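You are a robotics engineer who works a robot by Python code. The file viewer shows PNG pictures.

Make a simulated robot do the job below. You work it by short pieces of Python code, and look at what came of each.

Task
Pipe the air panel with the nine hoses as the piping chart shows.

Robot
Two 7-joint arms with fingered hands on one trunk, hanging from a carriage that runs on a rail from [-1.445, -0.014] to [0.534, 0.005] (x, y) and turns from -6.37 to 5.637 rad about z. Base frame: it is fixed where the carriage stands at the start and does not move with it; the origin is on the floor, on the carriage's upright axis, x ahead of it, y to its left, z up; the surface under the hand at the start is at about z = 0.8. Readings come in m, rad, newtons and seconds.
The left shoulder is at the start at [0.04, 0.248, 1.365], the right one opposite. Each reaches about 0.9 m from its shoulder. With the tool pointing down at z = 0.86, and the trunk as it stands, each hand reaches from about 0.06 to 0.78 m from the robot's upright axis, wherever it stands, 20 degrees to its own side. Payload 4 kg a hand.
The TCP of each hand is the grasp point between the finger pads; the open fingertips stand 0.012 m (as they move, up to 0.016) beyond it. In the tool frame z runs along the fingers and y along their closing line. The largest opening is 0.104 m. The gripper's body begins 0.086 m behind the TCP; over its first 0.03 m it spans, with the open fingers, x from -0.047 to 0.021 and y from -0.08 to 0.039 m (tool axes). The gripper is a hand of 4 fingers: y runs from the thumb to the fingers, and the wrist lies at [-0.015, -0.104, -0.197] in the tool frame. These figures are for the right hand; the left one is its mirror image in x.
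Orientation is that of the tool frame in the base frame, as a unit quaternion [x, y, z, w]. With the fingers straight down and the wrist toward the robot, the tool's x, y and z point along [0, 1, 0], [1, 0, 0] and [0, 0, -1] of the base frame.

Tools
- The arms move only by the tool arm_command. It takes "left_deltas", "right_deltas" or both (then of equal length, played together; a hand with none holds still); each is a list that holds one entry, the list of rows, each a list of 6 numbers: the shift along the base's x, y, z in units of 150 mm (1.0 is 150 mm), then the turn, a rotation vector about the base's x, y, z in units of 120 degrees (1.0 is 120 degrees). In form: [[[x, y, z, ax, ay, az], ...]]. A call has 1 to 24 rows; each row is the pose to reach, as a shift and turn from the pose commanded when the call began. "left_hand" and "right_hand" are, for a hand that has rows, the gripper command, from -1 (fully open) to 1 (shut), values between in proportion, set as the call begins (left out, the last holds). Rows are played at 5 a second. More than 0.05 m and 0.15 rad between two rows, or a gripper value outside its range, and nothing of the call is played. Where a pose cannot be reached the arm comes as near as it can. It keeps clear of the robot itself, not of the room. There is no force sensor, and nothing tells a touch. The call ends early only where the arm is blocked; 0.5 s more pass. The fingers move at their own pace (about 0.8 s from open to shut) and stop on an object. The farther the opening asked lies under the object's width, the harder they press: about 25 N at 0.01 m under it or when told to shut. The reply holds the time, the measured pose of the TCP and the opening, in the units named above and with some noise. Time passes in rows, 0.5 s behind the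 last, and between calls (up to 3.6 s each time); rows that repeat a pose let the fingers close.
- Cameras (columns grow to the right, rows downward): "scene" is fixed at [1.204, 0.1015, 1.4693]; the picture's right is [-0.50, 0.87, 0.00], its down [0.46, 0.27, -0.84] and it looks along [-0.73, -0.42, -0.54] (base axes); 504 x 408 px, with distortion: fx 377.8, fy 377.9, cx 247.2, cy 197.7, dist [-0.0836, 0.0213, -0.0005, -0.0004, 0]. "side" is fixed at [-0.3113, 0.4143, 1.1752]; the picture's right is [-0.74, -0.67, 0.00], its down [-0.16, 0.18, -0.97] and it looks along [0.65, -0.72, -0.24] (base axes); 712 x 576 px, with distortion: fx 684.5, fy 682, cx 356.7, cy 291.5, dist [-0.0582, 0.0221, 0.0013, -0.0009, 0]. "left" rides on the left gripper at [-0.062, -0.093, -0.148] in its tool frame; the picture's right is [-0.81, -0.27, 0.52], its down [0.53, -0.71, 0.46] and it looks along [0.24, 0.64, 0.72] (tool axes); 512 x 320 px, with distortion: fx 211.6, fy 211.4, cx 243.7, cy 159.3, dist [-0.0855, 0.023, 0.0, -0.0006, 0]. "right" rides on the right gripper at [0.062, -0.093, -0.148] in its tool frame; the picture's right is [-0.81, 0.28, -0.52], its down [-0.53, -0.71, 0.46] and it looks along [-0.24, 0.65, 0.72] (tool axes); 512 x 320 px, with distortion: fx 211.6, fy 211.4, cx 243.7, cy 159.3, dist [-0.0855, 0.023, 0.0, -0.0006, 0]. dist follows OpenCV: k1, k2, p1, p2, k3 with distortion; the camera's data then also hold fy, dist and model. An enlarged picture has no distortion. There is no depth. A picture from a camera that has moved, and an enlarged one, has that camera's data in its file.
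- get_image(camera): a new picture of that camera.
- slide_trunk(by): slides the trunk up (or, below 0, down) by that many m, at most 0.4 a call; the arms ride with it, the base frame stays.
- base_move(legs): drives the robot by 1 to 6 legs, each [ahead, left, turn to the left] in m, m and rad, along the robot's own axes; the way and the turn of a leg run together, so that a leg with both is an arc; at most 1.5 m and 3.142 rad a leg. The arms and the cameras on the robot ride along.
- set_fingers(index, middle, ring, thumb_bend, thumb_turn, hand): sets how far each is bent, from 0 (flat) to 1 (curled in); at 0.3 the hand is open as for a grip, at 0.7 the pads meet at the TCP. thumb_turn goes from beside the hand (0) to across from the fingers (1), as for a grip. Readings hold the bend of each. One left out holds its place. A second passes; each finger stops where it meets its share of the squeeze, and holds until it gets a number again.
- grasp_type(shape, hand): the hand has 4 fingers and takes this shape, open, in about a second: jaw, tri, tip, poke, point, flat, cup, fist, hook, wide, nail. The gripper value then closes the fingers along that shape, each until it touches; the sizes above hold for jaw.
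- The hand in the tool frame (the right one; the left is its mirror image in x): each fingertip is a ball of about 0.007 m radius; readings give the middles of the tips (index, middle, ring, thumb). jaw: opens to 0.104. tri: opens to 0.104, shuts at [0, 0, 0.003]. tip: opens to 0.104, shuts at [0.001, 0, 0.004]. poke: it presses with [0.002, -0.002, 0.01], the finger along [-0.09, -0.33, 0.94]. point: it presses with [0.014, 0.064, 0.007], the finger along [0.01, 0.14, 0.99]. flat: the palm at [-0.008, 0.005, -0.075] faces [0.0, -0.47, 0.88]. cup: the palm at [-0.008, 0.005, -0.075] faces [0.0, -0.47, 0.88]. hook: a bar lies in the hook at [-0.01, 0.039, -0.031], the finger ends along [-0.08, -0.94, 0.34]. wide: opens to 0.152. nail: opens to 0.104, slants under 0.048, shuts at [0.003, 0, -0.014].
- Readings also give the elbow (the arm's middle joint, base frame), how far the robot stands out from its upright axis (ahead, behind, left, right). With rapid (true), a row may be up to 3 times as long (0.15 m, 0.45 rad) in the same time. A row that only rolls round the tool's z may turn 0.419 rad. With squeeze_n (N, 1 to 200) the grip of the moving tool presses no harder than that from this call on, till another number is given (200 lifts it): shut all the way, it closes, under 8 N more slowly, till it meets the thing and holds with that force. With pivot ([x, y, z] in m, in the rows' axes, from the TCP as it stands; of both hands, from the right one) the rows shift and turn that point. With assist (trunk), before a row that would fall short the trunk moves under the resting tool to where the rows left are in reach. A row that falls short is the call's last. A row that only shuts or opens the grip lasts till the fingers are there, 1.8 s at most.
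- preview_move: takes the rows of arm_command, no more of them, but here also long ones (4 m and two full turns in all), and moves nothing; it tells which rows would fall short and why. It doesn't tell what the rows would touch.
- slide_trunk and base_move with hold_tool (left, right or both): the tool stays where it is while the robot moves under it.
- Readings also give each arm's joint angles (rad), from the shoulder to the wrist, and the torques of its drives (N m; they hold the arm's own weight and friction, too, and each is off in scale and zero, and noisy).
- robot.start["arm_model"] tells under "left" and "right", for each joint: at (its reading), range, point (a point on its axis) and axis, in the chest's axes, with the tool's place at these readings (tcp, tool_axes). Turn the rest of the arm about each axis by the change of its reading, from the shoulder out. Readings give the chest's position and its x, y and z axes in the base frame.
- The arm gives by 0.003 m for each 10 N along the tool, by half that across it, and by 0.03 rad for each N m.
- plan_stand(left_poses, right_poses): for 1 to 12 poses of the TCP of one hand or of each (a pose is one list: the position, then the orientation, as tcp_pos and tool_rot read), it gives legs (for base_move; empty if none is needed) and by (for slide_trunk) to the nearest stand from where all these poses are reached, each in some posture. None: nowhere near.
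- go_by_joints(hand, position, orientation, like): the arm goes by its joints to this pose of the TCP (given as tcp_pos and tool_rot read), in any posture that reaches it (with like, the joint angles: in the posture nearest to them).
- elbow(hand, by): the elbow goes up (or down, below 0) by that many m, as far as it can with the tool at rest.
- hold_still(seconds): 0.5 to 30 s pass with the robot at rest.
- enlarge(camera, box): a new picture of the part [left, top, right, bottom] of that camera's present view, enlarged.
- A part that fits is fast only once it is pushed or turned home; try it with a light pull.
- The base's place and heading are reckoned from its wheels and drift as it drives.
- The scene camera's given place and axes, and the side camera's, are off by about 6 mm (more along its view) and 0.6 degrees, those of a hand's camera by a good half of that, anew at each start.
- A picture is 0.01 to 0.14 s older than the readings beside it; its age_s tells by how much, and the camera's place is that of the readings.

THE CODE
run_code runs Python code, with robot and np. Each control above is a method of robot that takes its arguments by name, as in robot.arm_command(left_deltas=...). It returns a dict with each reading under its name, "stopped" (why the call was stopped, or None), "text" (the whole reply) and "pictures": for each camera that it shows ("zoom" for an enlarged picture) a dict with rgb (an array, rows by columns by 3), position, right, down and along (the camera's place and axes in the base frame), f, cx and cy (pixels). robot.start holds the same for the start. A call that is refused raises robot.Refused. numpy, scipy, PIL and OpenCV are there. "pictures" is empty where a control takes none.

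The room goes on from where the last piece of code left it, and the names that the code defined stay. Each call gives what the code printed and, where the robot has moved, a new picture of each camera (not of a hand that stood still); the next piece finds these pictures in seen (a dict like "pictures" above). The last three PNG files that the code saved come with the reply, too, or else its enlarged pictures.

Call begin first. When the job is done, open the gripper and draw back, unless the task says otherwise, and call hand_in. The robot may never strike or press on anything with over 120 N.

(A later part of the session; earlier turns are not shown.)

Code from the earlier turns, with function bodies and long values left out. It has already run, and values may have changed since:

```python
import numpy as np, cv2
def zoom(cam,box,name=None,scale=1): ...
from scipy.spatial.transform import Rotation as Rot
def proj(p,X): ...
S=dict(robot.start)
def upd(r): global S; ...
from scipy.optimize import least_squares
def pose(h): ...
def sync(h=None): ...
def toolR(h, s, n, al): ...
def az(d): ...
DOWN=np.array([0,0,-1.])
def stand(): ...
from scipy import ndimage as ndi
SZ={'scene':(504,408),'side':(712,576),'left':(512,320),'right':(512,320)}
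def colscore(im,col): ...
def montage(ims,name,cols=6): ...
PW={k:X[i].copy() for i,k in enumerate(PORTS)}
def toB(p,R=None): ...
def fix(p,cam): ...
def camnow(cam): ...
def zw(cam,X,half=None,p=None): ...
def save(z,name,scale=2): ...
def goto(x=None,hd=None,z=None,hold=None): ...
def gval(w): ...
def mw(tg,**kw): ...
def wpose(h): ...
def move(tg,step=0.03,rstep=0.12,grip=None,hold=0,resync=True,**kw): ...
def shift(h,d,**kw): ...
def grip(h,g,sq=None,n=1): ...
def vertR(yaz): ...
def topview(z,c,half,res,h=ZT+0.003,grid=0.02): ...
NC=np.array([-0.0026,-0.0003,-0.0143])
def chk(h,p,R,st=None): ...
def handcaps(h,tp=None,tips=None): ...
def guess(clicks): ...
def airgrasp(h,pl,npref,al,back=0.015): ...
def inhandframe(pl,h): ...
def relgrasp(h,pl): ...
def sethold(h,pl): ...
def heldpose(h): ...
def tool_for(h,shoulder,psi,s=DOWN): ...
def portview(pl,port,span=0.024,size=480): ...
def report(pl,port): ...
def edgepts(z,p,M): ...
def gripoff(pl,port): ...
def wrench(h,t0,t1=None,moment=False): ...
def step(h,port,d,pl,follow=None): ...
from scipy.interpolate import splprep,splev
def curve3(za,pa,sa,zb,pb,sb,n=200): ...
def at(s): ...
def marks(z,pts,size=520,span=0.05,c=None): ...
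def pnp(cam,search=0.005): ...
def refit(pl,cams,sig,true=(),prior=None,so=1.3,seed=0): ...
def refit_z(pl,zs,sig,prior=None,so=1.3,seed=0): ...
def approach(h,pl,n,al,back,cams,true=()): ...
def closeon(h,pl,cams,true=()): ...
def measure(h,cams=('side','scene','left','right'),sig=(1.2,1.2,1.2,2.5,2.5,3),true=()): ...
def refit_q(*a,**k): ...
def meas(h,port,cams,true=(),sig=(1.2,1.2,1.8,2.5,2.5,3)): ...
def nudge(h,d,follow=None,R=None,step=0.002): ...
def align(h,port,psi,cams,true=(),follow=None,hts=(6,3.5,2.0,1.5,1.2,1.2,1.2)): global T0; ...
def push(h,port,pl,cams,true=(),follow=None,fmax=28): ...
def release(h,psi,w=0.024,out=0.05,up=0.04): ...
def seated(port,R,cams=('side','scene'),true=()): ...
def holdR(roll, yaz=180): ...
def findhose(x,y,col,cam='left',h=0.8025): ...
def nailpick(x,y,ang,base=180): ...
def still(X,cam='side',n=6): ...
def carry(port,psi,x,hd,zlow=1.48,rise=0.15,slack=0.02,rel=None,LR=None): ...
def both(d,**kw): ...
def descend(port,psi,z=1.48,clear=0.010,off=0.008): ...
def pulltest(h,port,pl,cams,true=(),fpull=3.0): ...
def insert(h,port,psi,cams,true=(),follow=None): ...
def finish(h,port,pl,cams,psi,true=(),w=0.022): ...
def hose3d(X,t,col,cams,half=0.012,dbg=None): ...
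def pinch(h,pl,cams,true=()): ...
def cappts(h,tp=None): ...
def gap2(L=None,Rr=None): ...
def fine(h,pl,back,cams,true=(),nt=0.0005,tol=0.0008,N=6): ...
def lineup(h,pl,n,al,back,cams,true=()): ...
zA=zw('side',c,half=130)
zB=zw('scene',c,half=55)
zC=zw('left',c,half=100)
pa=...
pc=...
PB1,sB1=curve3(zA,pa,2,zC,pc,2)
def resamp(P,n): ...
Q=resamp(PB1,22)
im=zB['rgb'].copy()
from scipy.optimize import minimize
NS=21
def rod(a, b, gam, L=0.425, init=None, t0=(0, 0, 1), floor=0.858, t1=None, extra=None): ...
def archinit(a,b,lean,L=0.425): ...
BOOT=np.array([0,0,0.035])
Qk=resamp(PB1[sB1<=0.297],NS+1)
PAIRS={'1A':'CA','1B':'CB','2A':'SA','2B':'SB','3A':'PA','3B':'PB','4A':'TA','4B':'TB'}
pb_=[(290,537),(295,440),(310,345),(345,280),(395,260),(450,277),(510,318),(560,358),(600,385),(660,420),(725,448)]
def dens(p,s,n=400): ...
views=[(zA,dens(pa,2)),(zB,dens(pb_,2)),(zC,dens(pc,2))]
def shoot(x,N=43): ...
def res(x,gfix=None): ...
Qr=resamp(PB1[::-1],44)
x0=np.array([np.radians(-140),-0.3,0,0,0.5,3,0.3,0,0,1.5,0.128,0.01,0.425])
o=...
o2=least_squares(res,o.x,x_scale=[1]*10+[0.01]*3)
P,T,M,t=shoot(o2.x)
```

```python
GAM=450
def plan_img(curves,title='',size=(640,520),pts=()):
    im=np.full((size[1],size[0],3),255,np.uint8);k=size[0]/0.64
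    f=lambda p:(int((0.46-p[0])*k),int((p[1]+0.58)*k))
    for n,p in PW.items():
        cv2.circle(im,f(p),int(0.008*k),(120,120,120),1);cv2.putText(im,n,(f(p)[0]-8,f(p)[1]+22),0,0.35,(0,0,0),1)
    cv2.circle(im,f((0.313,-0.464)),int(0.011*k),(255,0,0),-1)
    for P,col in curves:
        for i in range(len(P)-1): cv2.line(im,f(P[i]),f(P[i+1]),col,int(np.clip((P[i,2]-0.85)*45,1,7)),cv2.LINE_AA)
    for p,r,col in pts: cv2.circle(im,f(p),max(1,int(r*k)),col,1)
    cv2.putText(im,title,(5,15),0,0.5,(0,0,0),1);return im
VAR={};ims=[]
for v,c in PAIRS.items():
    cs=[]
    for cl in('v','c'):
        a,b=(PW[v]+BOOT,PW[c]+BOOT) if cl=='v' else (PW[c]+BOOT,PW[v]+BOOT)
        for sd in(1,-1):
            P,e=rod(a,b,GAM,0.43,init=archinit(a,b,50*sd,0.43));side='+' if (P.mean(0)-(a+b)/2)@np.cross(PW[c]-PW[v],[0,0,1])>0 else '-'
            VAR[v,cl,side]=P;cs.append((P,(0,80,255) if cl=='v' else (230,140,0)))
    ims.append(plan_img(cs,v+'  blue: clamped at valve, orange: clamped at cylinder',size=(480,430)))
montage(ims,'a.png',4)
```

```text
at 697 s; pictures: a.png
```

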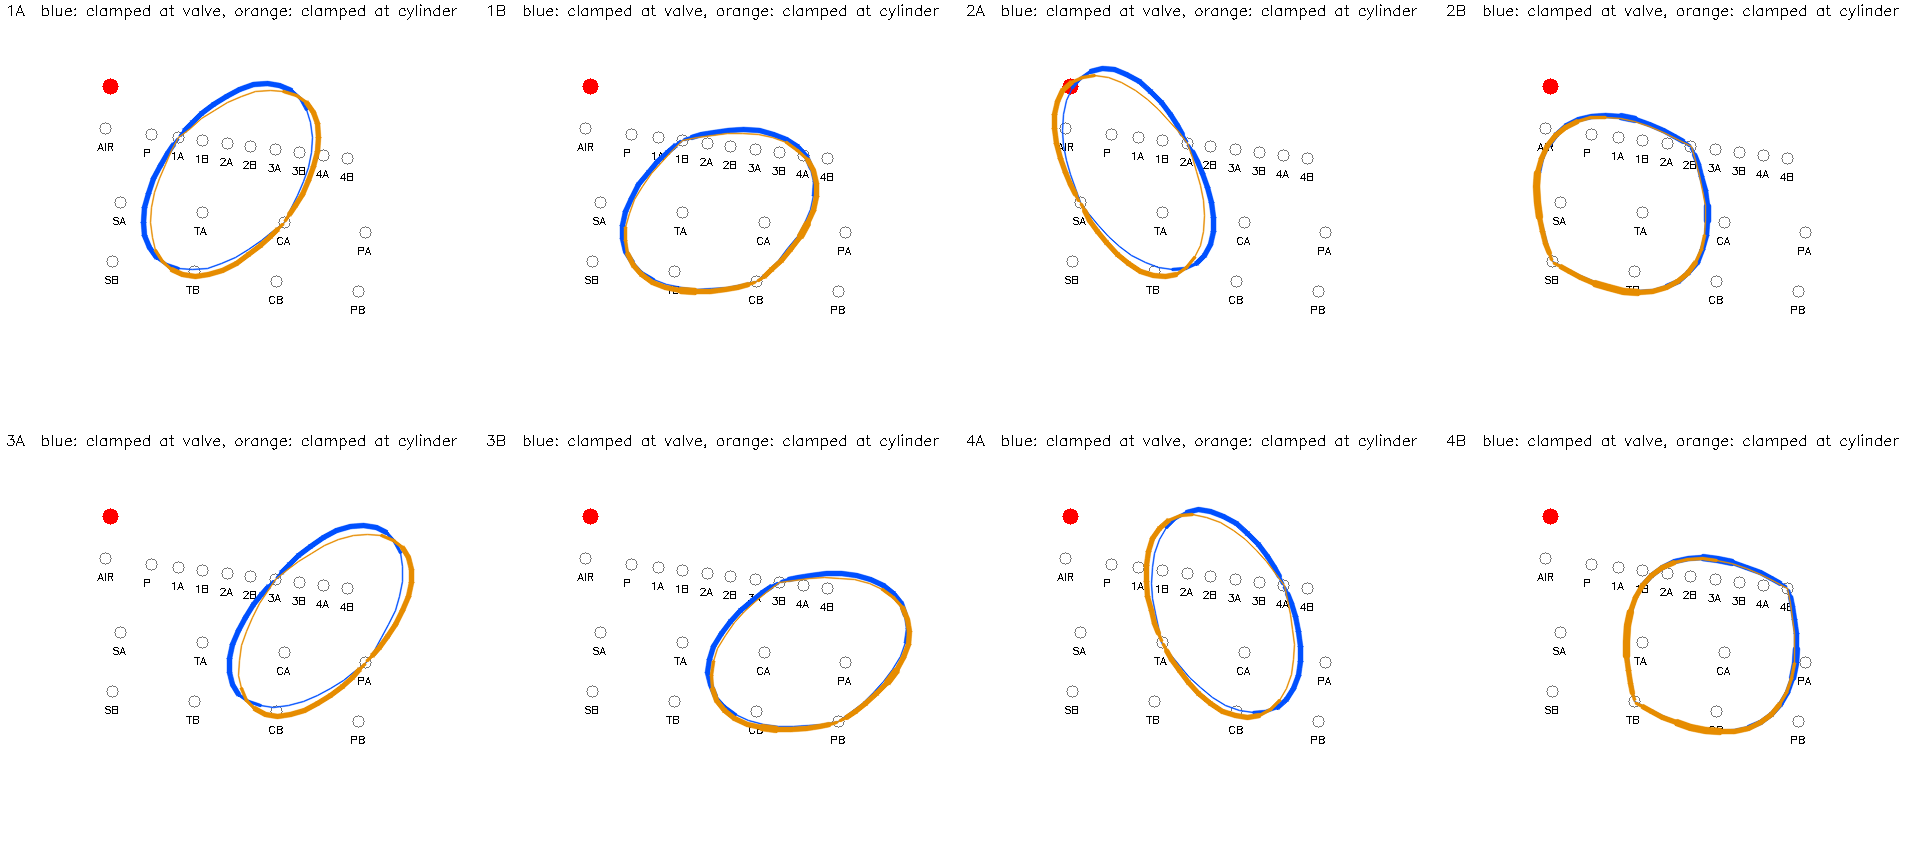

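```python
Pm=shoot(o2.x)[0][::-1];print(np.round(Pm[12:22],3))
way=[((0.092,-0.416,0.938),262),((0.10,-0.41,0.99),255),((0.135,-0.385,1.025),245),((0.17,-0.355,1.035),232),((0.21,-0.32,1.025),218),((0.24,-0.295,0.99),205)]
for p,y in way: chk('left',np.array(p)-[0,0,0.028],vertR(y))
upd(robot.grasp_type(shape='jaw',hand='left'));grip('left',gval(0.045),200,n=4)
p,y=way[0];p=np.array(p)
mw({'left':(p+[0,0,0.10],vertR(y))},step=0.02,rstep=0.1)
mw({'left':(p+[0,0,0.01],vertR(y))},step=0.012,hold=1)
montage([marks(zw(k,p,half=hf),[p],span=0.08,size=480) for k,hf in(('side',90),('scene',50),('right',70),('left',130))],'a.png',4)
```

```text
[[ 0.131 -0.416  0.949]
 [ 0.121 -0.416  0.947]
 [ 0.111 -0.417  0.945]
 [ 0.101 -0.417  0.942]
 [ 0.092 -0.417  0.938]
 [ 0.082 -0.416  0.934]
 [ 0.073 -0.415  0.929]
 [ 0.065 -0.414  0.924]
 [ 0.056 -0.412  0.919]
 [ 0.048 -0.41   0.913]]
left [ 0.23  0.2  -1.07  1.53 -0.22 -1.06  0.96] err 0.0 margin 0.6 elbow [ 0.4  -0.1   1.17]
left [ 0.22  0.27 -1.02  1.73 -0.11 -1.13  0.76] err 0.0 margin 0.67 elbow [ 0.42 -0.1   1.17]
left [ 0.15  0.41 -0.94  1.95  0.06 -1.12  0.53] err 0.0 margin 0.56 elbow [ 0.46 -0.07  1.18]
left [ 0.12  0.59 -0.9   2.08  0.28 -1.03  0.29] err 0.0 margin 0.44 elbow [ 0.52 -0.06  1.2 ]
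left [ 0.08  0.78 -0.87  2.13  0.54 -0.89 -0.01] err 0.0 margin 0.39 elbow [ 0.57 -0.04  1.23]
left [ 0.06  0.87 -0.88  2.05  0.81 -0.76 -0.4 ] err 0.0 margin 0.47 elbow [ 0.59 -0.03  1.25]
left open 0.0447 [[-0.0056, 0.0292, 0.0038], [-0.0003, -0.0301, 0.0032]] dev [0.1 0.  0. ]
left at [ 0.0931 -0.4159  1.0388] err mm [0.4 0.4 1.2] deg [-0.02 -0.23  0.09] open 0.0447
left at [ 0.0926 -0.4152  0.9473] err mm [-0.1  1.1 -0.3] deg [ 0.02  0.34 -0.03] open 0.0447
at 705 s; pictures: scene, left, side, a.png
```

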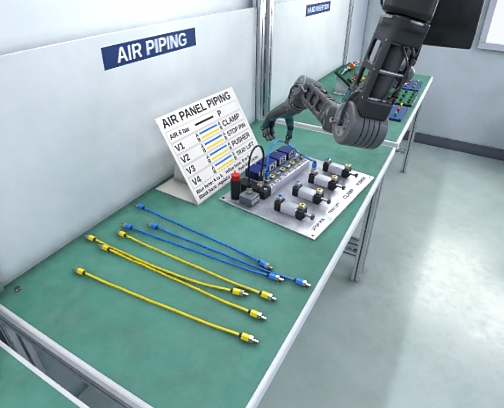

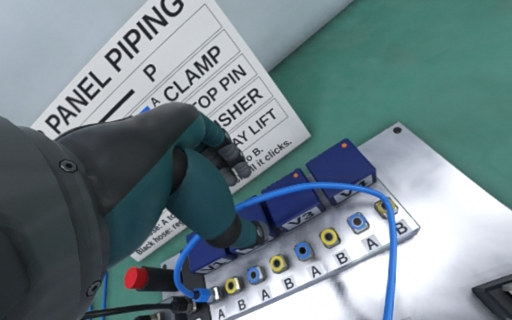

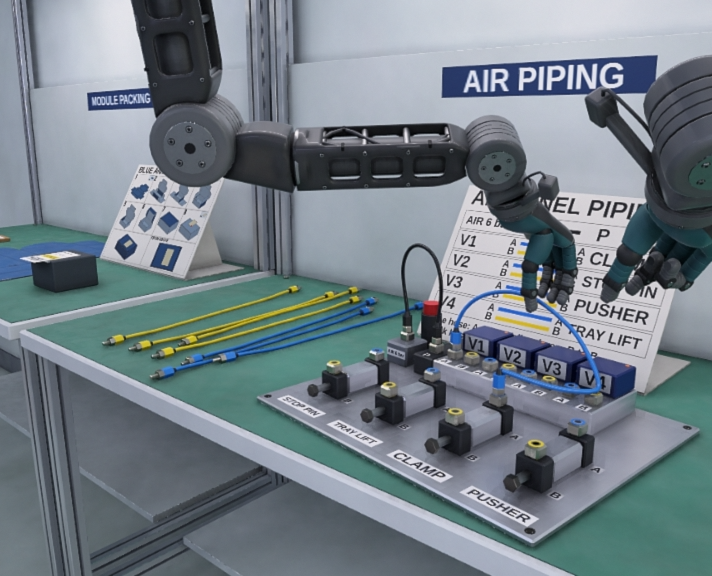

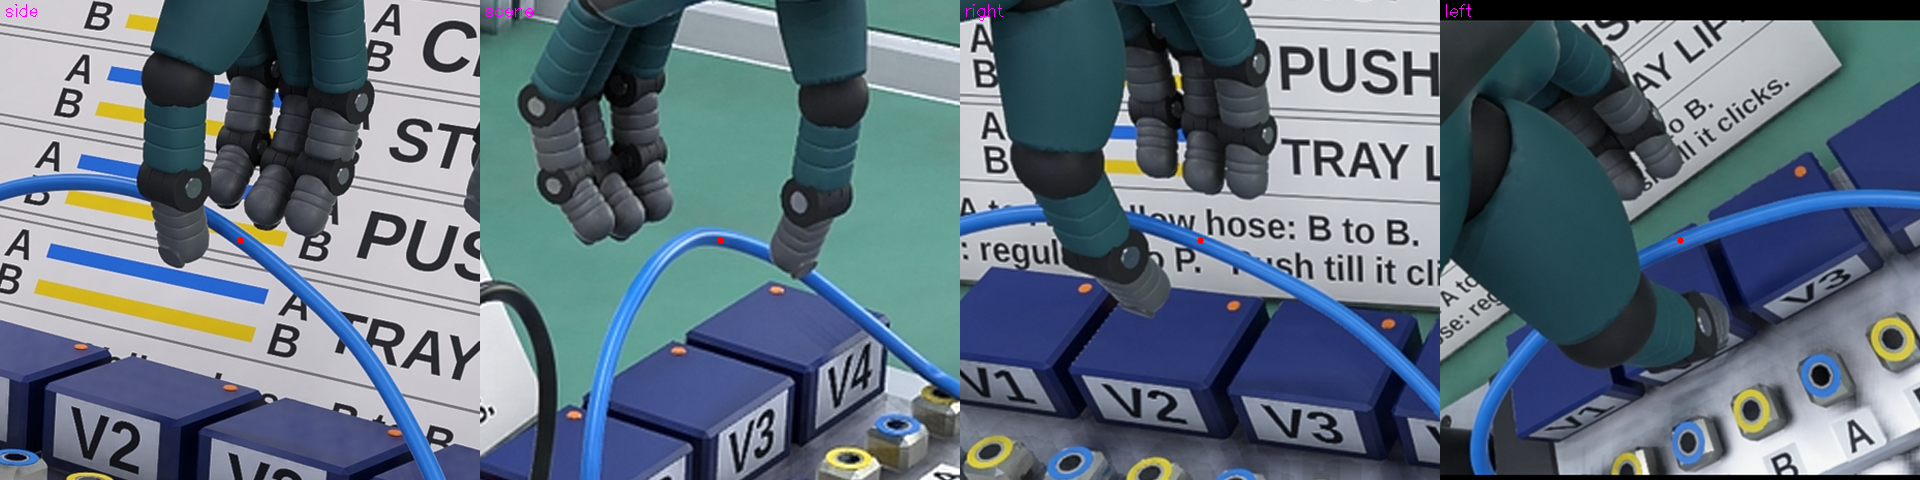

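```python
mw({'left':(p+[0,0,-0.034],vertR(y))},step=0.012,quiet=True)
grip('left',1.0,3,n=5)
for p,y in way[1:4]:
    ok=mw({'left':(np.array(p)-[0,0,0.022],vertR(y))},step=0.010,rstep=0.06)
    if not ok: break
p=np.array(p)
montage([marks(zw(k,p,half=hf),[p],span=0.18,size=640) for k,hf in(('side',200),('scene',90),('right',200))],'a.png',3)
```

```text
left open 0.0002 [[-0.0058, 0.0037, 0.0039], [-0.0001, -0.0062, 0.0027]] dev [0.1 0.  0.1]
left at [ 0.1011 -0.4103  0.966 ] err mm [ 0.4  0.  -1.6] deg [ 0.26  0.2  -0.06] open 0.0002
left at [ 0.1358 -0.3849  1.0044] err mm [0.1 0.4 1.8] deg [-0.36 -0.04  0.04] open 0.0002
left at [ 0.1699 -0.3552  1.0123] err mm [-0.8  0.1 -0.3] deg [ 0.07 -0.15 -0.03] open 0.0002
at 715 s; pictures: scene, left, side, a.png
```

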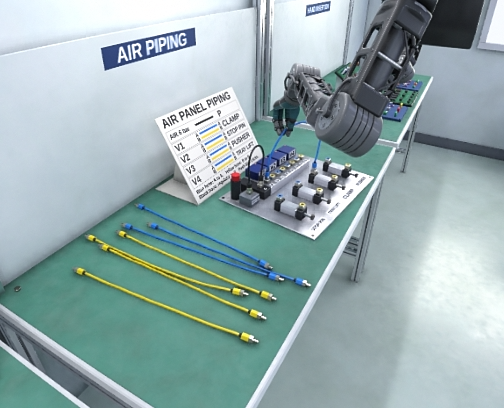

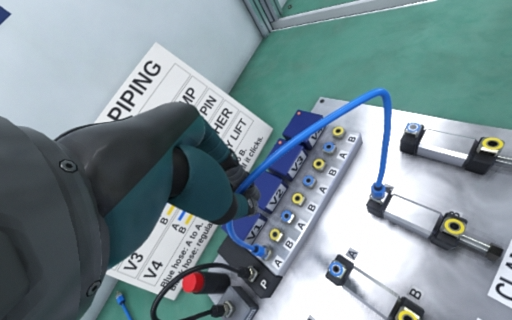

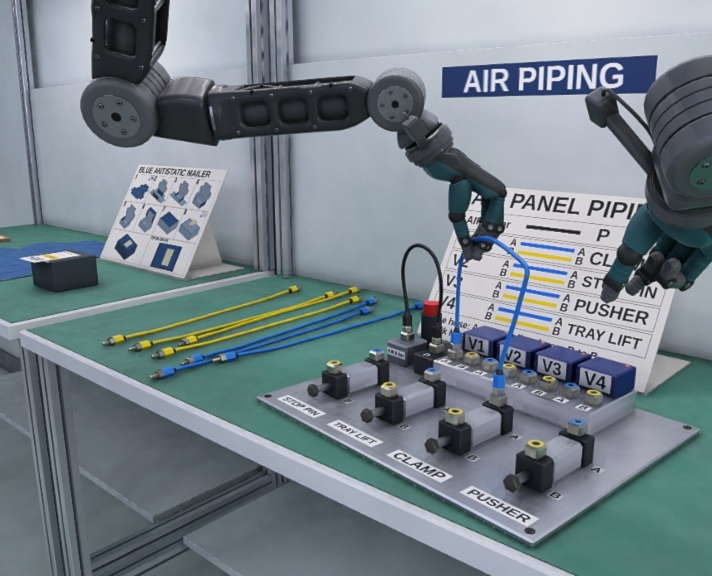

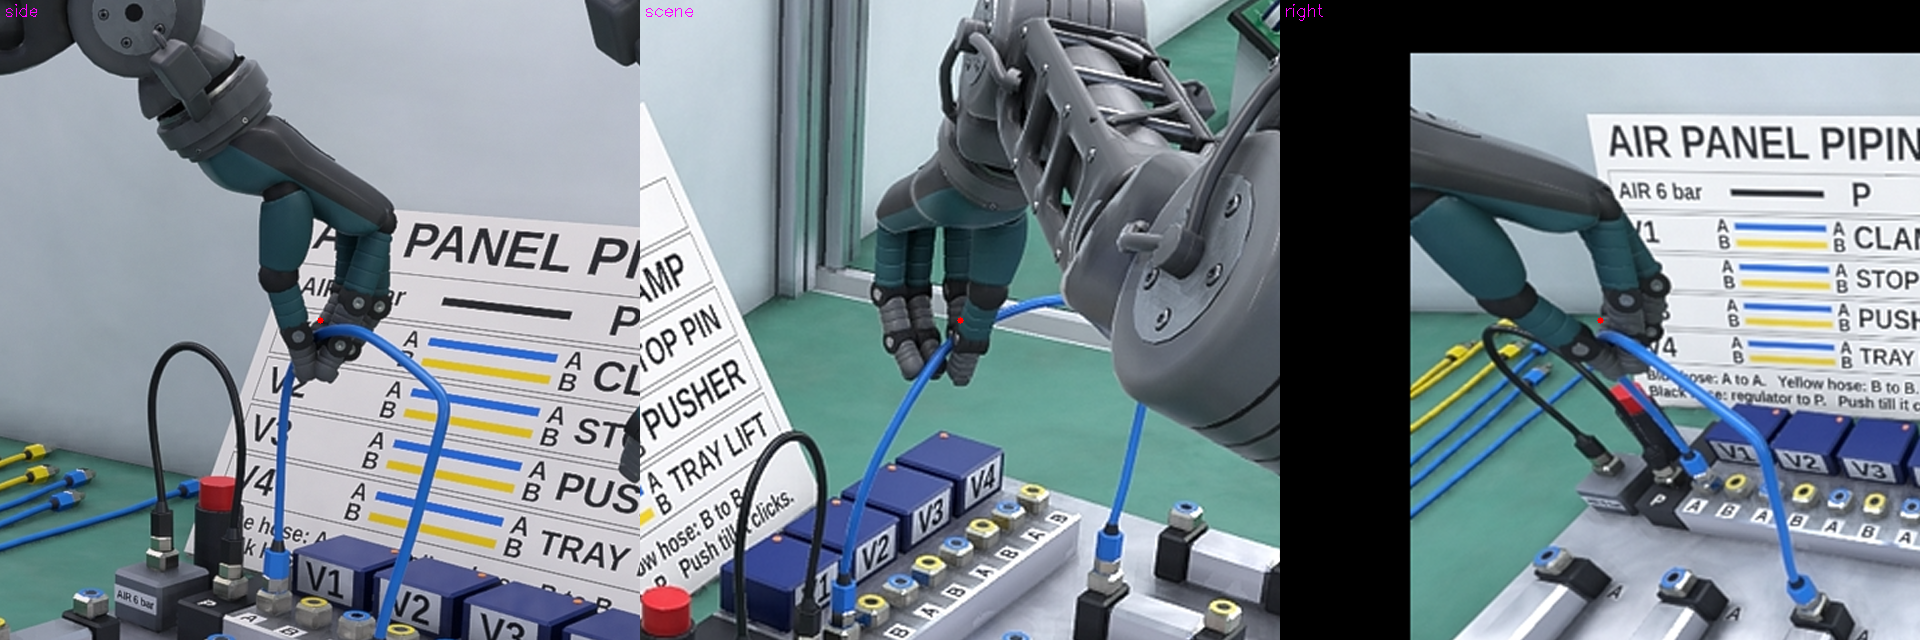

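```python
for p,y in way[4:]+[((0.25,-0.28,0.965),200)]:
    ok=mw({'left':(np.array(p)-[0,0,0.018],vertR(y))},step=0.010,rstep=0.06)
    if not ok: break
p=np.array([0.2,-0.3,0.95])
montage([marks(zw(k,p,half=hf),[p],span=0.18,size=640) for k,hf in(('side',200),('scene',90),('right',200))],'a.png',3)
```

```text
left at [ 0.2104 -0.32    1.0065] err mm [-0.3  0.3 -0.1] deg [ 0.2   0.16 -0.11] open 0.0002
left at [ 0.2402 -0.2969  0.9707] err mm [-0.5 -1.6 -0.9] deg [-0.35  0.09  0.06] open 0.0002
left at [ 0.2518 -0.2799  0.9471] err mm [1.1 0.4 0.5] deg [ 0.25 -0.04 -0.05] open 0.0002
at 719 s; pictures: scene, left, side, a.png
```

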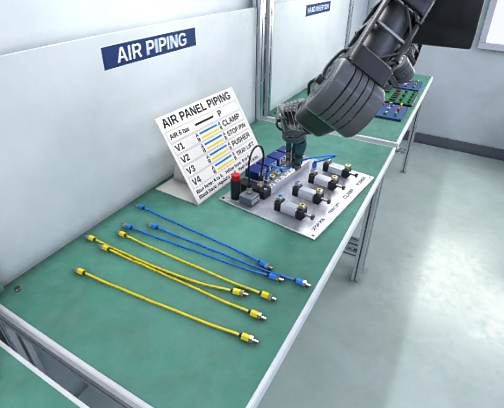

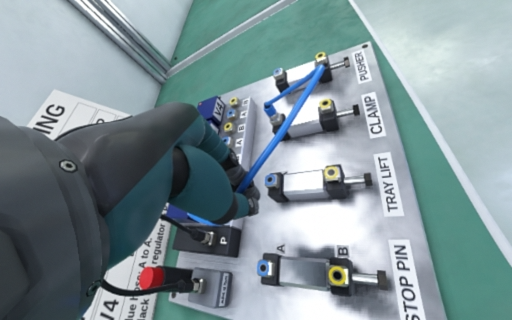

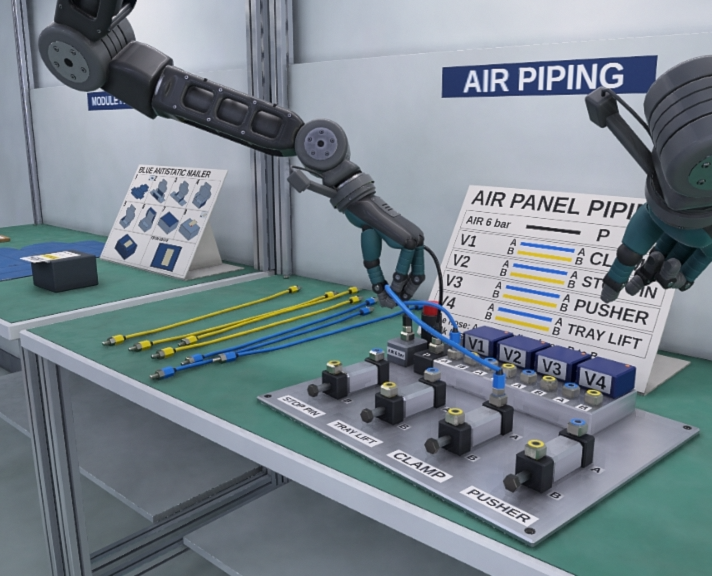

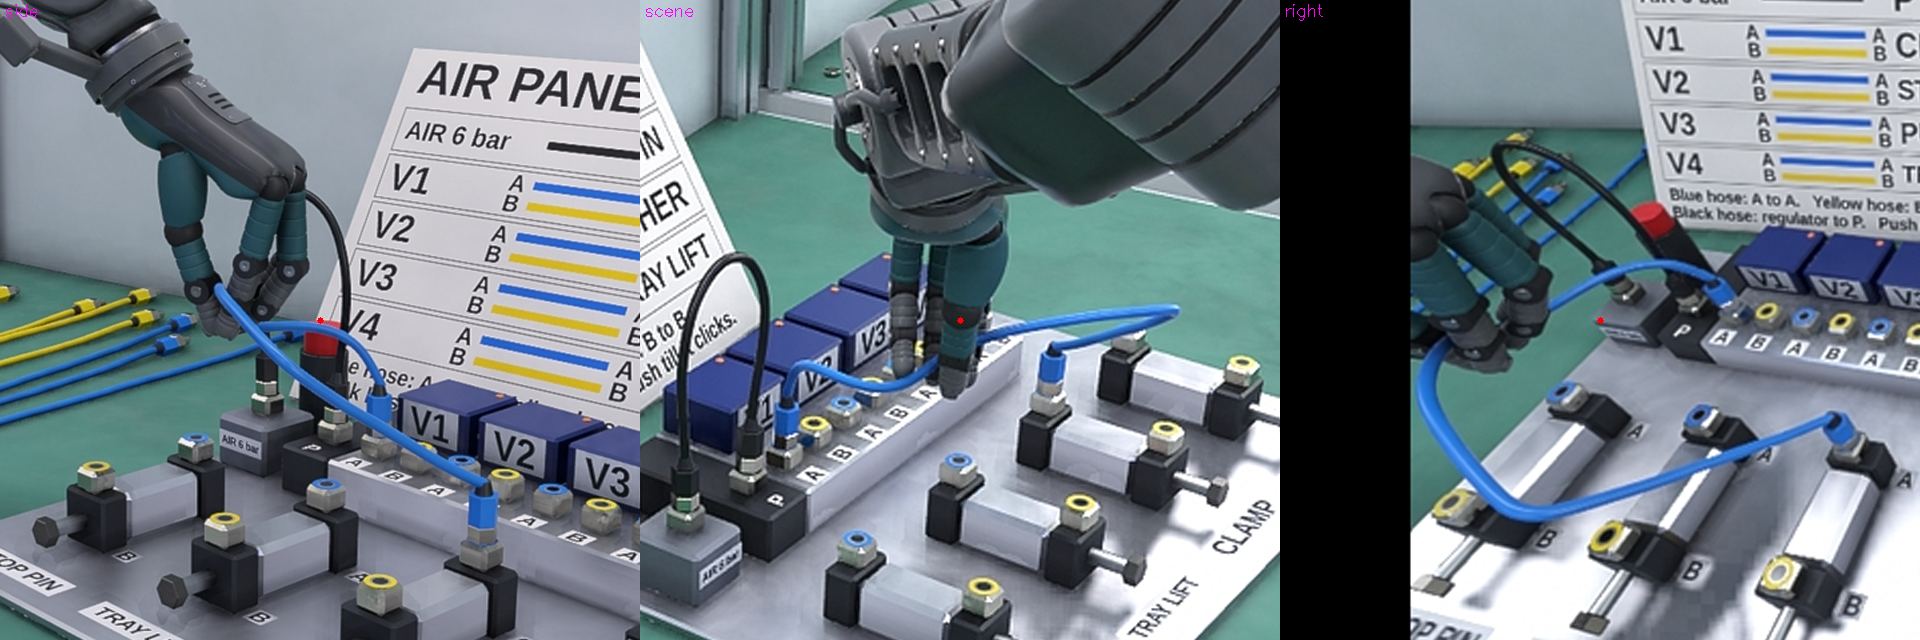

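```python
grip('left',gval(0.06),200,n=6);upd(robot.hold_still(seconds=1.5))
shift('left',[0,0,0.04],step=0.01,hold=1)
montage([marks(zw(k,p,half=hf),[p],span=0.18,size=640) for k,hf in(('side',200),('scene',90),('right',200))],'a.png',3)
```

```text
left open 0.0589 [[-0.0061, 0.0374, 0.0043], [0.0007, -0.0376, 0.0027]] dev [-0.3 -0.4 -0.6]
left at [ 0.2517 -0.2797  0.9856] err mm [ 0.1  0.6 -0.9] deg [-0.38 -0.15 -0.  ] open 0.0589
at 725 s; pictures: scene, left, side, a.png
```

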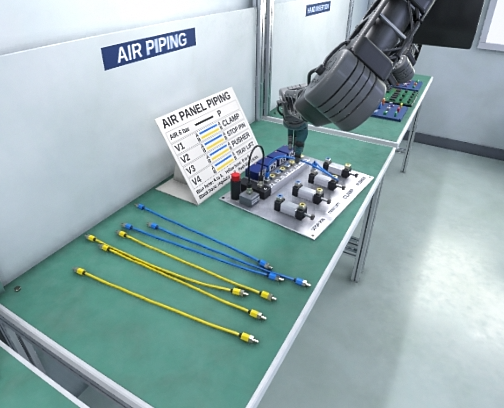

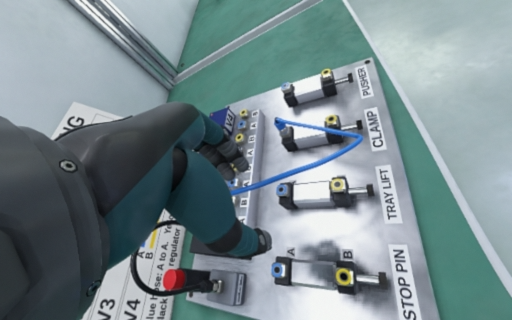

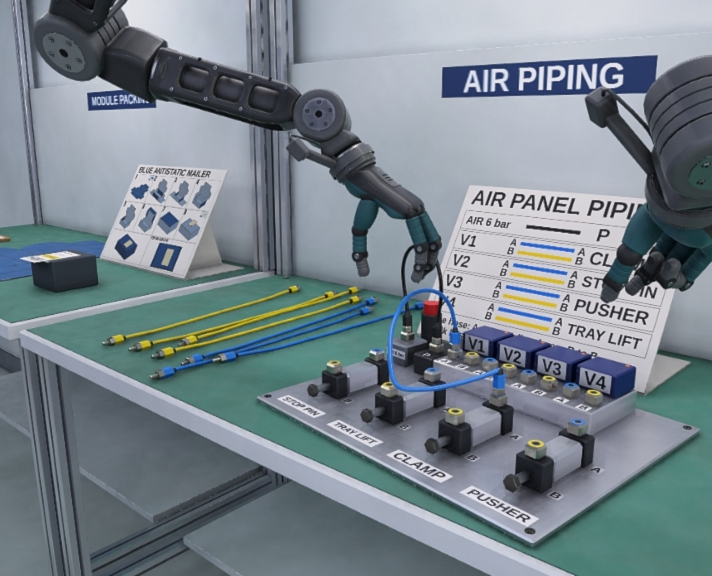

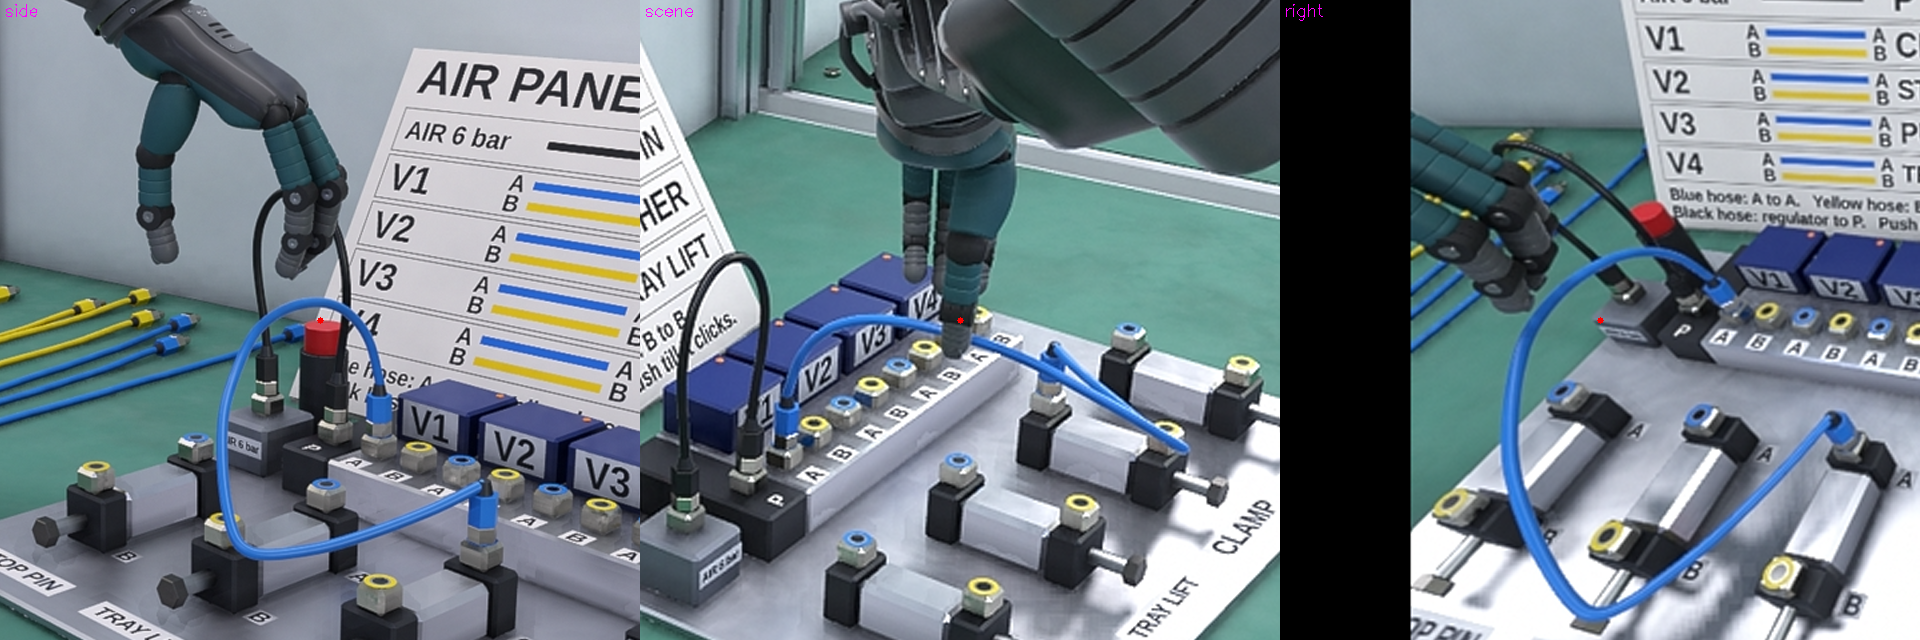

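```python
shift('left',[0.03,0.0,0.13],step=0.025,quiet=True)
HOSE={}
def track(init,col,cams=('side','scene','left','right'),zs=None,L=0.43,ends=None):
    Q=resamp(init,25);c=Q.mean(0)
    if zs is None:
        zs=[]
        for k in cams:
            cp=camnow(k);u=proj(cp,Q);W,H=SZ[k]
            if ((Q-cp['position'])@cp['along']).min()<0.05: continue
            hf=np.clip(max(np.ptp(u[:,0]),np.ptp(u[:,1])*W/H)/2*1.35,W/12,W/2-1);m=(u.min(0)+u.max(0))/2;m=np.clip(m,[hf,hf*H/W],[W-hf,H-hf*H/W])
            zs.append(fix(zoom(k,[m[0]-hf,m[1]-hf*H/W,m[0]+hf,m[1]+hf*H/W]),k))
    Ds=[]
    for z in zs:
        mm=z['f']/np.linalg.norm(c-z['position'])*1e-3;M=colscore(z['rgb'],col)>0.33;Din=ndi.distance_transform_edt(M)
        ridge=(Din>=ndi.maximum_filter(Din,3)-0.45)&(Din>1.2*mm)&(Din<5*mm)
        Ds.append(ndi.gaussian_filter(ndi.distance_transform_edt(~ridge),1)/mm)
    a,b=(Q[0],Q[-1]) if ends is None else ends
    def f(x,cap):
        P=np.r_[[a],x.reshape(-1,3)*1e-3,[b]];r=[];Pm=np.r_[P[1:-1],(P[1:]+P[:-1])/2]
        for z,D in zip(zs,Ds):
            u=proj(z,Pm);d=ndi.map_coordinates(D,[u[:,1],u[:,0]],order=1,mode='constant',cval=cap*3);r.append(cap*np.sqrt(np.log1p((d/cap)**2))*0.5)
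        T=np.diff(P,axis=0)*1e3;r.append((np.linalg.norm(T,axis=1)-L/24*1e3)*1.5);r.append(np.diff(T,2,axis=0).ravel()*0.45);return np.concatenate(r)
    x=Q[1:-1].ravel()*1e3
    for cap in(15,6,2.5): x=least_squares(f,x,args=(cap,),diff_step=None,x_scale=1,max_nfev=25).x
    P=np.r_[[a],x.reshape(-1,3)*1e-3,[b]];ims=[]
    for z in zs:
        im=z['rgb'].copy()
        for u in proj(z,P): cv2.circle(im,(int(u[0]),int(u[1])),2,(255,0,0),-1)
        ims.append(cv2.resize(im,(480,int(480*im.shape[0]/im.shape[1])),interpolation=cv2.INTER_AREA))
    return P,ims
P,ims=track(VAR['1A','v','+'] if VAR['1A','v','+'][:,0].max()>0.25 else VAR['1A','v','-'],'A');HOSE['1A']=P;print(np.round(P[::2],3))
print([ (k,round(v[:,0].mean(),3)) for k,v in VAR.items() if k[1]=='v'])
montage(ims,'a.png',4)
mw({'right':(np.array([0.08,-0.33,1.09]),toolR('right',DOWN,az(205),30))},step=0.03,quiet=True)
upd(robot.grasp_type(shape='nail',hand='left'));grip('left',gval(0.018),n=1)
goto(0.28,-85,1.50)
chk('left',(0.78,-0.27,0.795),vertR(180))
mw({'left':(np.array([0.76,-0.27,1.0]),vertR(180))},step=0.04,quiet=True)
mw({'left':(np.array([0.78,-0.27,0.88]),vertR(180))},step=0.03,hold=1)
```

```text
[[ 0.222 -0.397  0.888]
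 [ 0.223 -0.383  0.921]
 [ 0.225 -0.358  0.945]
 [ 0.227 -0.324  0.955]
 [ 0.225 -0.289  0.953]
 [ 0.216 -0.256  0.943]
 [ 0.203 -0.227  0.928]
 [ 0.187 -0.201  0.908]
 [ 0.166 -0.183  0.887]
 [ 0.137 -0.193  0.873]
 [ 0.115 -0.222  0.874]
 [ 0.098 -0.254  0.879]
 [ 0.081 -0.284  0.89 ]]
[(('1A', 'v', '-'), np.float64(0.112)), (('1A', 'v', '+'), np.float64(0.207)), (('1B', 'v', '-'), np.float64(0.081)), (('1B', 'v', '+'), np.float64(0.21)), (('2A', 'v', '-'), np.float64(0.182)), (('2A', 'v', '+'), np.float64(0.256)), (('2B', 'v', '-'), np.float64(0.164)), (('2B', 'v', '+'), np.float64(0.253)), (('3A', 'v', '-'), np.float64(-0.011)), (('3A', 'v', '+'), np.float64(0.092)), (('3B', 'v', '-'), np.float64(-0.043)), (('3B', 'v', '+'), np.float64(0.094)), (('4A', 'v', '-'), np.float64(0.067)), (('4A', 'v', '+'), np.float64(0.132)), (('4B', 'v', '-'), np.float64(0.049)), (('4B', 'v', '+'), np.float64(0.128))]
left open 0.0181 [[-0.003, 0.0152, -0.0135], [-0.0017, -0.0171, -0.0156]] dev [-0.1  0.   0. ]
stand [  0.2791 -84.9114   1.4982] [0.2828, 0.0005, -1.48]
left [ 0.3   0.6  -0.35  0.42  1.5  -1.29 -2.5 ] err 0.0 margin 0.38 elbow [ 0.71 -0.11  1.25]
left at [ 0.7828 -0.27    0.8784] err mm [ 2.1  0.3 -1.2] deg [0.08 0.24 0.32] open 0.0182
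at 739 s; pictures: scene, right, left, side, a.png
```

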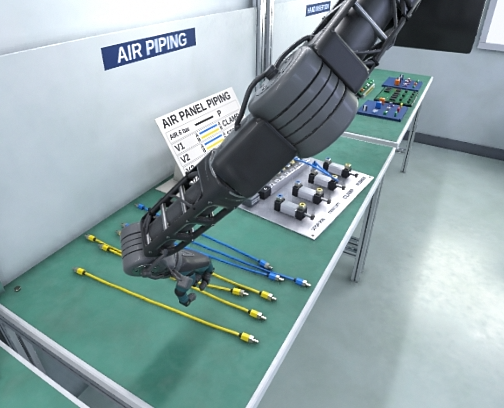

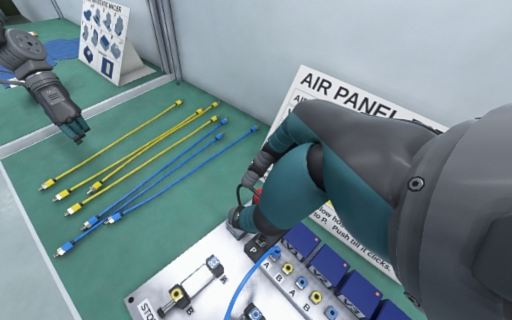

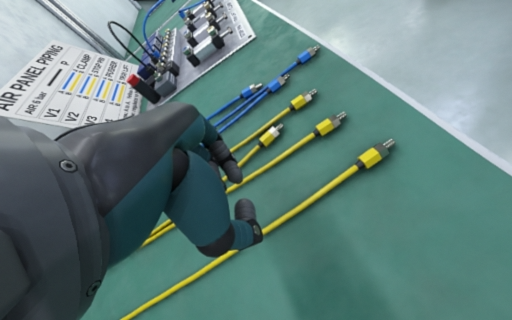

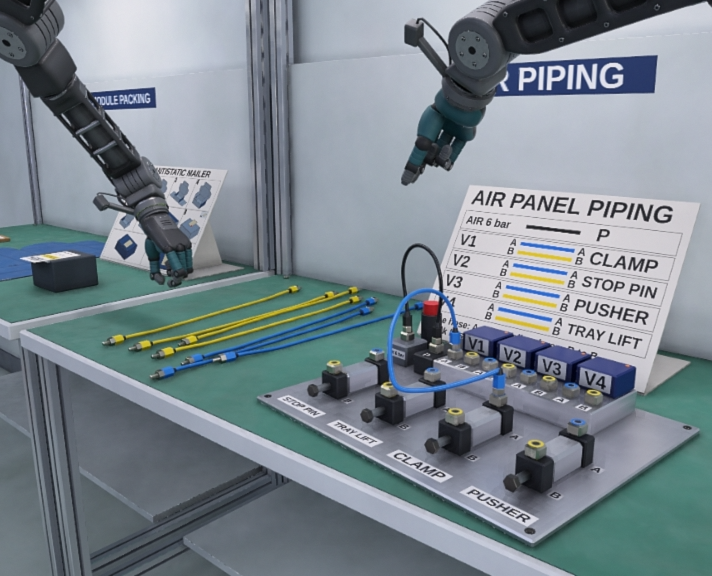

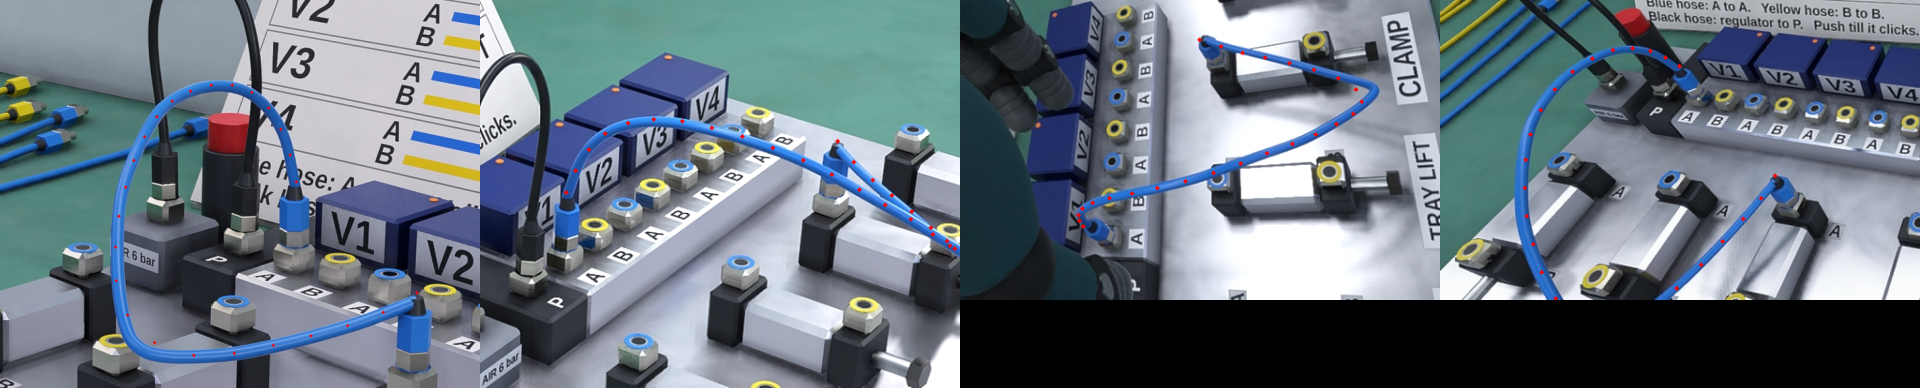

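```python
shift('left',[-0.10,0,0.0],step=0.03,quiet=True)
goto(0.38)
mw({'left':(np.array([0.785,-0.27,0.86]),vertR(180))},step=0.03,hold=1)
save(topview(zw('left',np.array([0.78,-0.23,0.80]),half=150),np.array([0.76,-0.23,0.8]),0.11,0.0003),'a.png',1)
x,ang=findhose(0.78,-0.27,'B')
```

```text
stand [  0.3798 -84.9114   1.5002] [0.3775, 0.0019, -1.479]
left at [ 0.7842 -0.2725  0.8586] err mm [-1.5 -2.2 -1. ] deg [-0.   -0.    0.16] open 0.0182
hose x 0.7827 dir -5.3 n 23
at 742 s; pictures: scene, right, left, side, a.png
```

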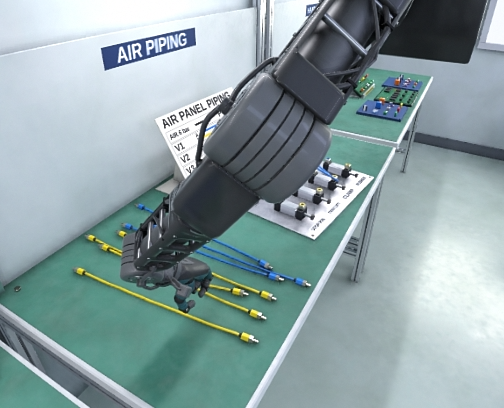

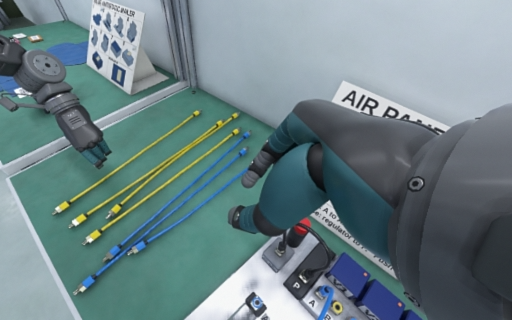

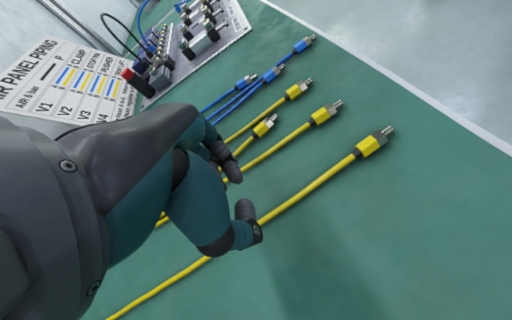

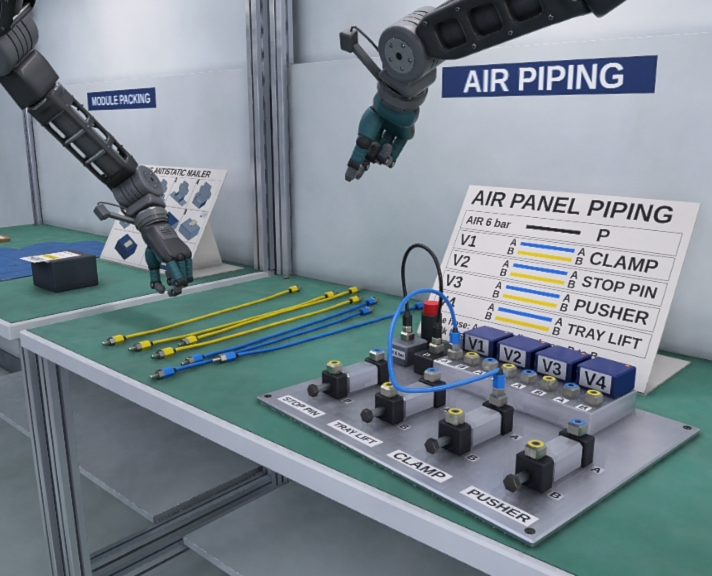

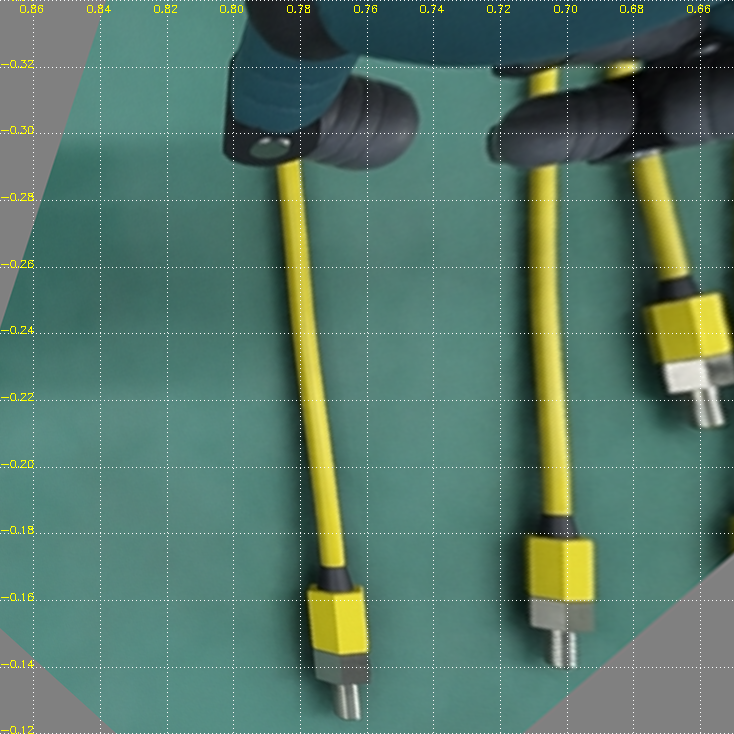

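```python
def nailpick(x,y,ang,base=180):
    R=vertR(base-ang);G=np.array([x,y,0.8095]);p=G-R.apply(NC)
    mw({'left':(p+[0,0,0.03],R)},step=0.02,hold=1,quiet=True)
    mw({'left':(p+[0,0,0.005],R)},step=0.008,hold=1)
    sync('left');tq=S['left_joint torques'];z0=pose('left')[0][2];cz=z0
    for i in range(6):
        e=(toB(p)-pose('left')[0])*1e3 if i==0 else np.zeros(3)
        ok,m=nudge('left',[e[0]*0.5,0,-2]);cz-=0.002;F=wrench('left',tq)[0];z=pose('left')[0][2];print('z %.4f lag %.1f'%(z,(z-cz)*1e3),np.round(F,1))
        if z<0.7975 and (z-cz>0.0017 or F[2]>3) or z<0.7938: break
    grip('left',1.0,5,n=6)
    shift('left',[0,0,0.06],step=0.008,hold=1);print(S['left_fingertips'][0],S['left_fingertips'][3])
    p,R=wpose('left');c=p+R.apply(NC)
    montage([marks(zw(k,c),[c],span=0.035,size=420) for k in('side','left','scene')],'a.png',3)
nailpick(x,-0.27,ang)
```

```text
left at [ 0.7828 -0.2728  0.8007] err mm [-0.5  0.1  0.9] deg [ 0.15  0.17 -0.23] open 0.0182
z 0.7986 lag -0.1 [0.2 0.2 0.5]
z 0.7964 lag -0.3 [ 0.1  0.2 -0.7]
z 0.7949 lag 0.2 [-0.  -0.  -0.9]
z 0.7928 lag 0.1 [-0.1  0.4  2.1]
left open 0.0001 [[-0.004, 0.0031, -0.0143], [-0.0031, -0.0124, -0.0156]] dev [0.5 0.  0.2]
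left at [ 0.782  -0.2731  0.8524] err mm [-1.2 -0.3 -0.6] deg [-0.16 -0.01  0.  ] open 0.0001
[-0.004, 0.0031, -0.0143] [-0.0019, -0.0123, -0.0161]
at 750 s; pictures: scene, left, side, a.png
```

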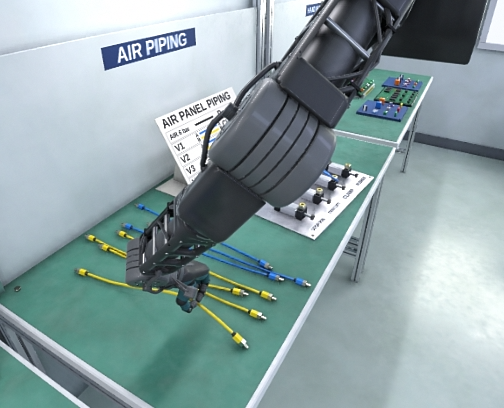

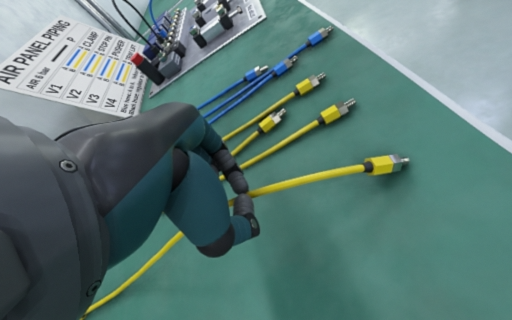

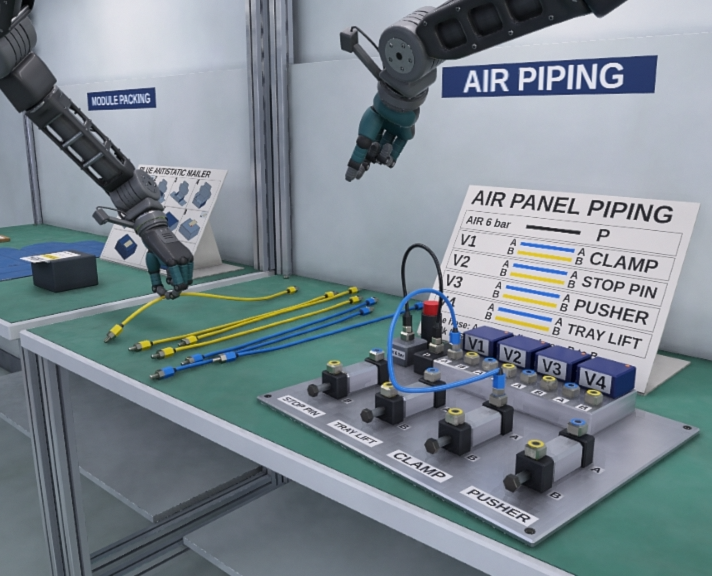

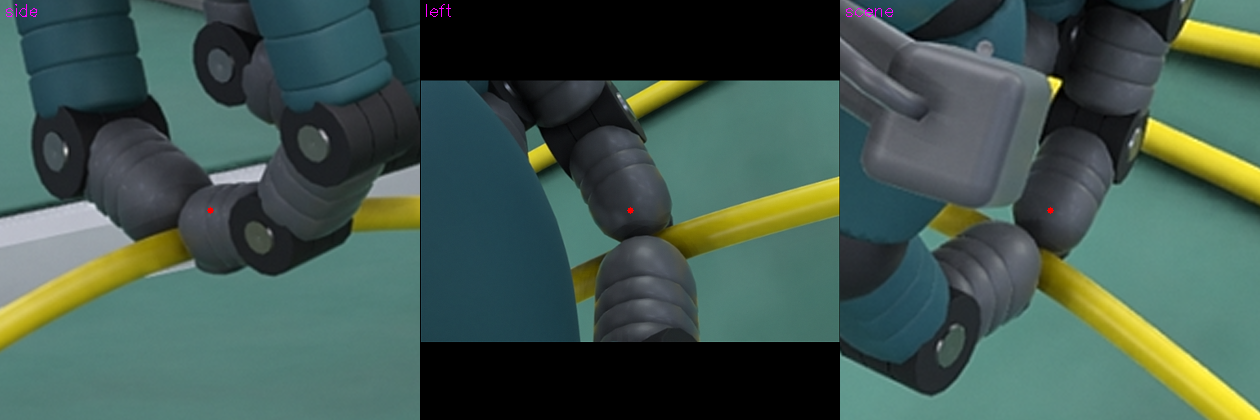

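```python
def lift(x,y):
    x0=stand()[0]
    for p,R in [((x,y-0.04,0.96),holdR(5,183)),((x-0.005,y-0.09,1.10),holdR(12,182)),((x-0.02,-0.34,1.22),holdR(15)),((x0+0.22,-0.28,1.24),holdR(15))]:
        if not mw({'left':(np.array(p),R)},step=0.010,rstep=0.04,quiet=True): return False
    goto(0.28);upd(robot.hold_still(seconds=15));print(wpose('left')[0],S['left_fingertips'][0],S['left_fingertips'][3]);return True
lift(0.783,-0.27)
```

```text
stand [  0.2805 -84.9171   1.4993] [0.2799, 0.0049, -1.48]
[ 0.4995 -0.2825  1.2374] [-0.004, 0.0031, -0.0143] [-0.0019, -0.0131, -0.0155]
at 781 s; pictures: scene, right, left, side
```

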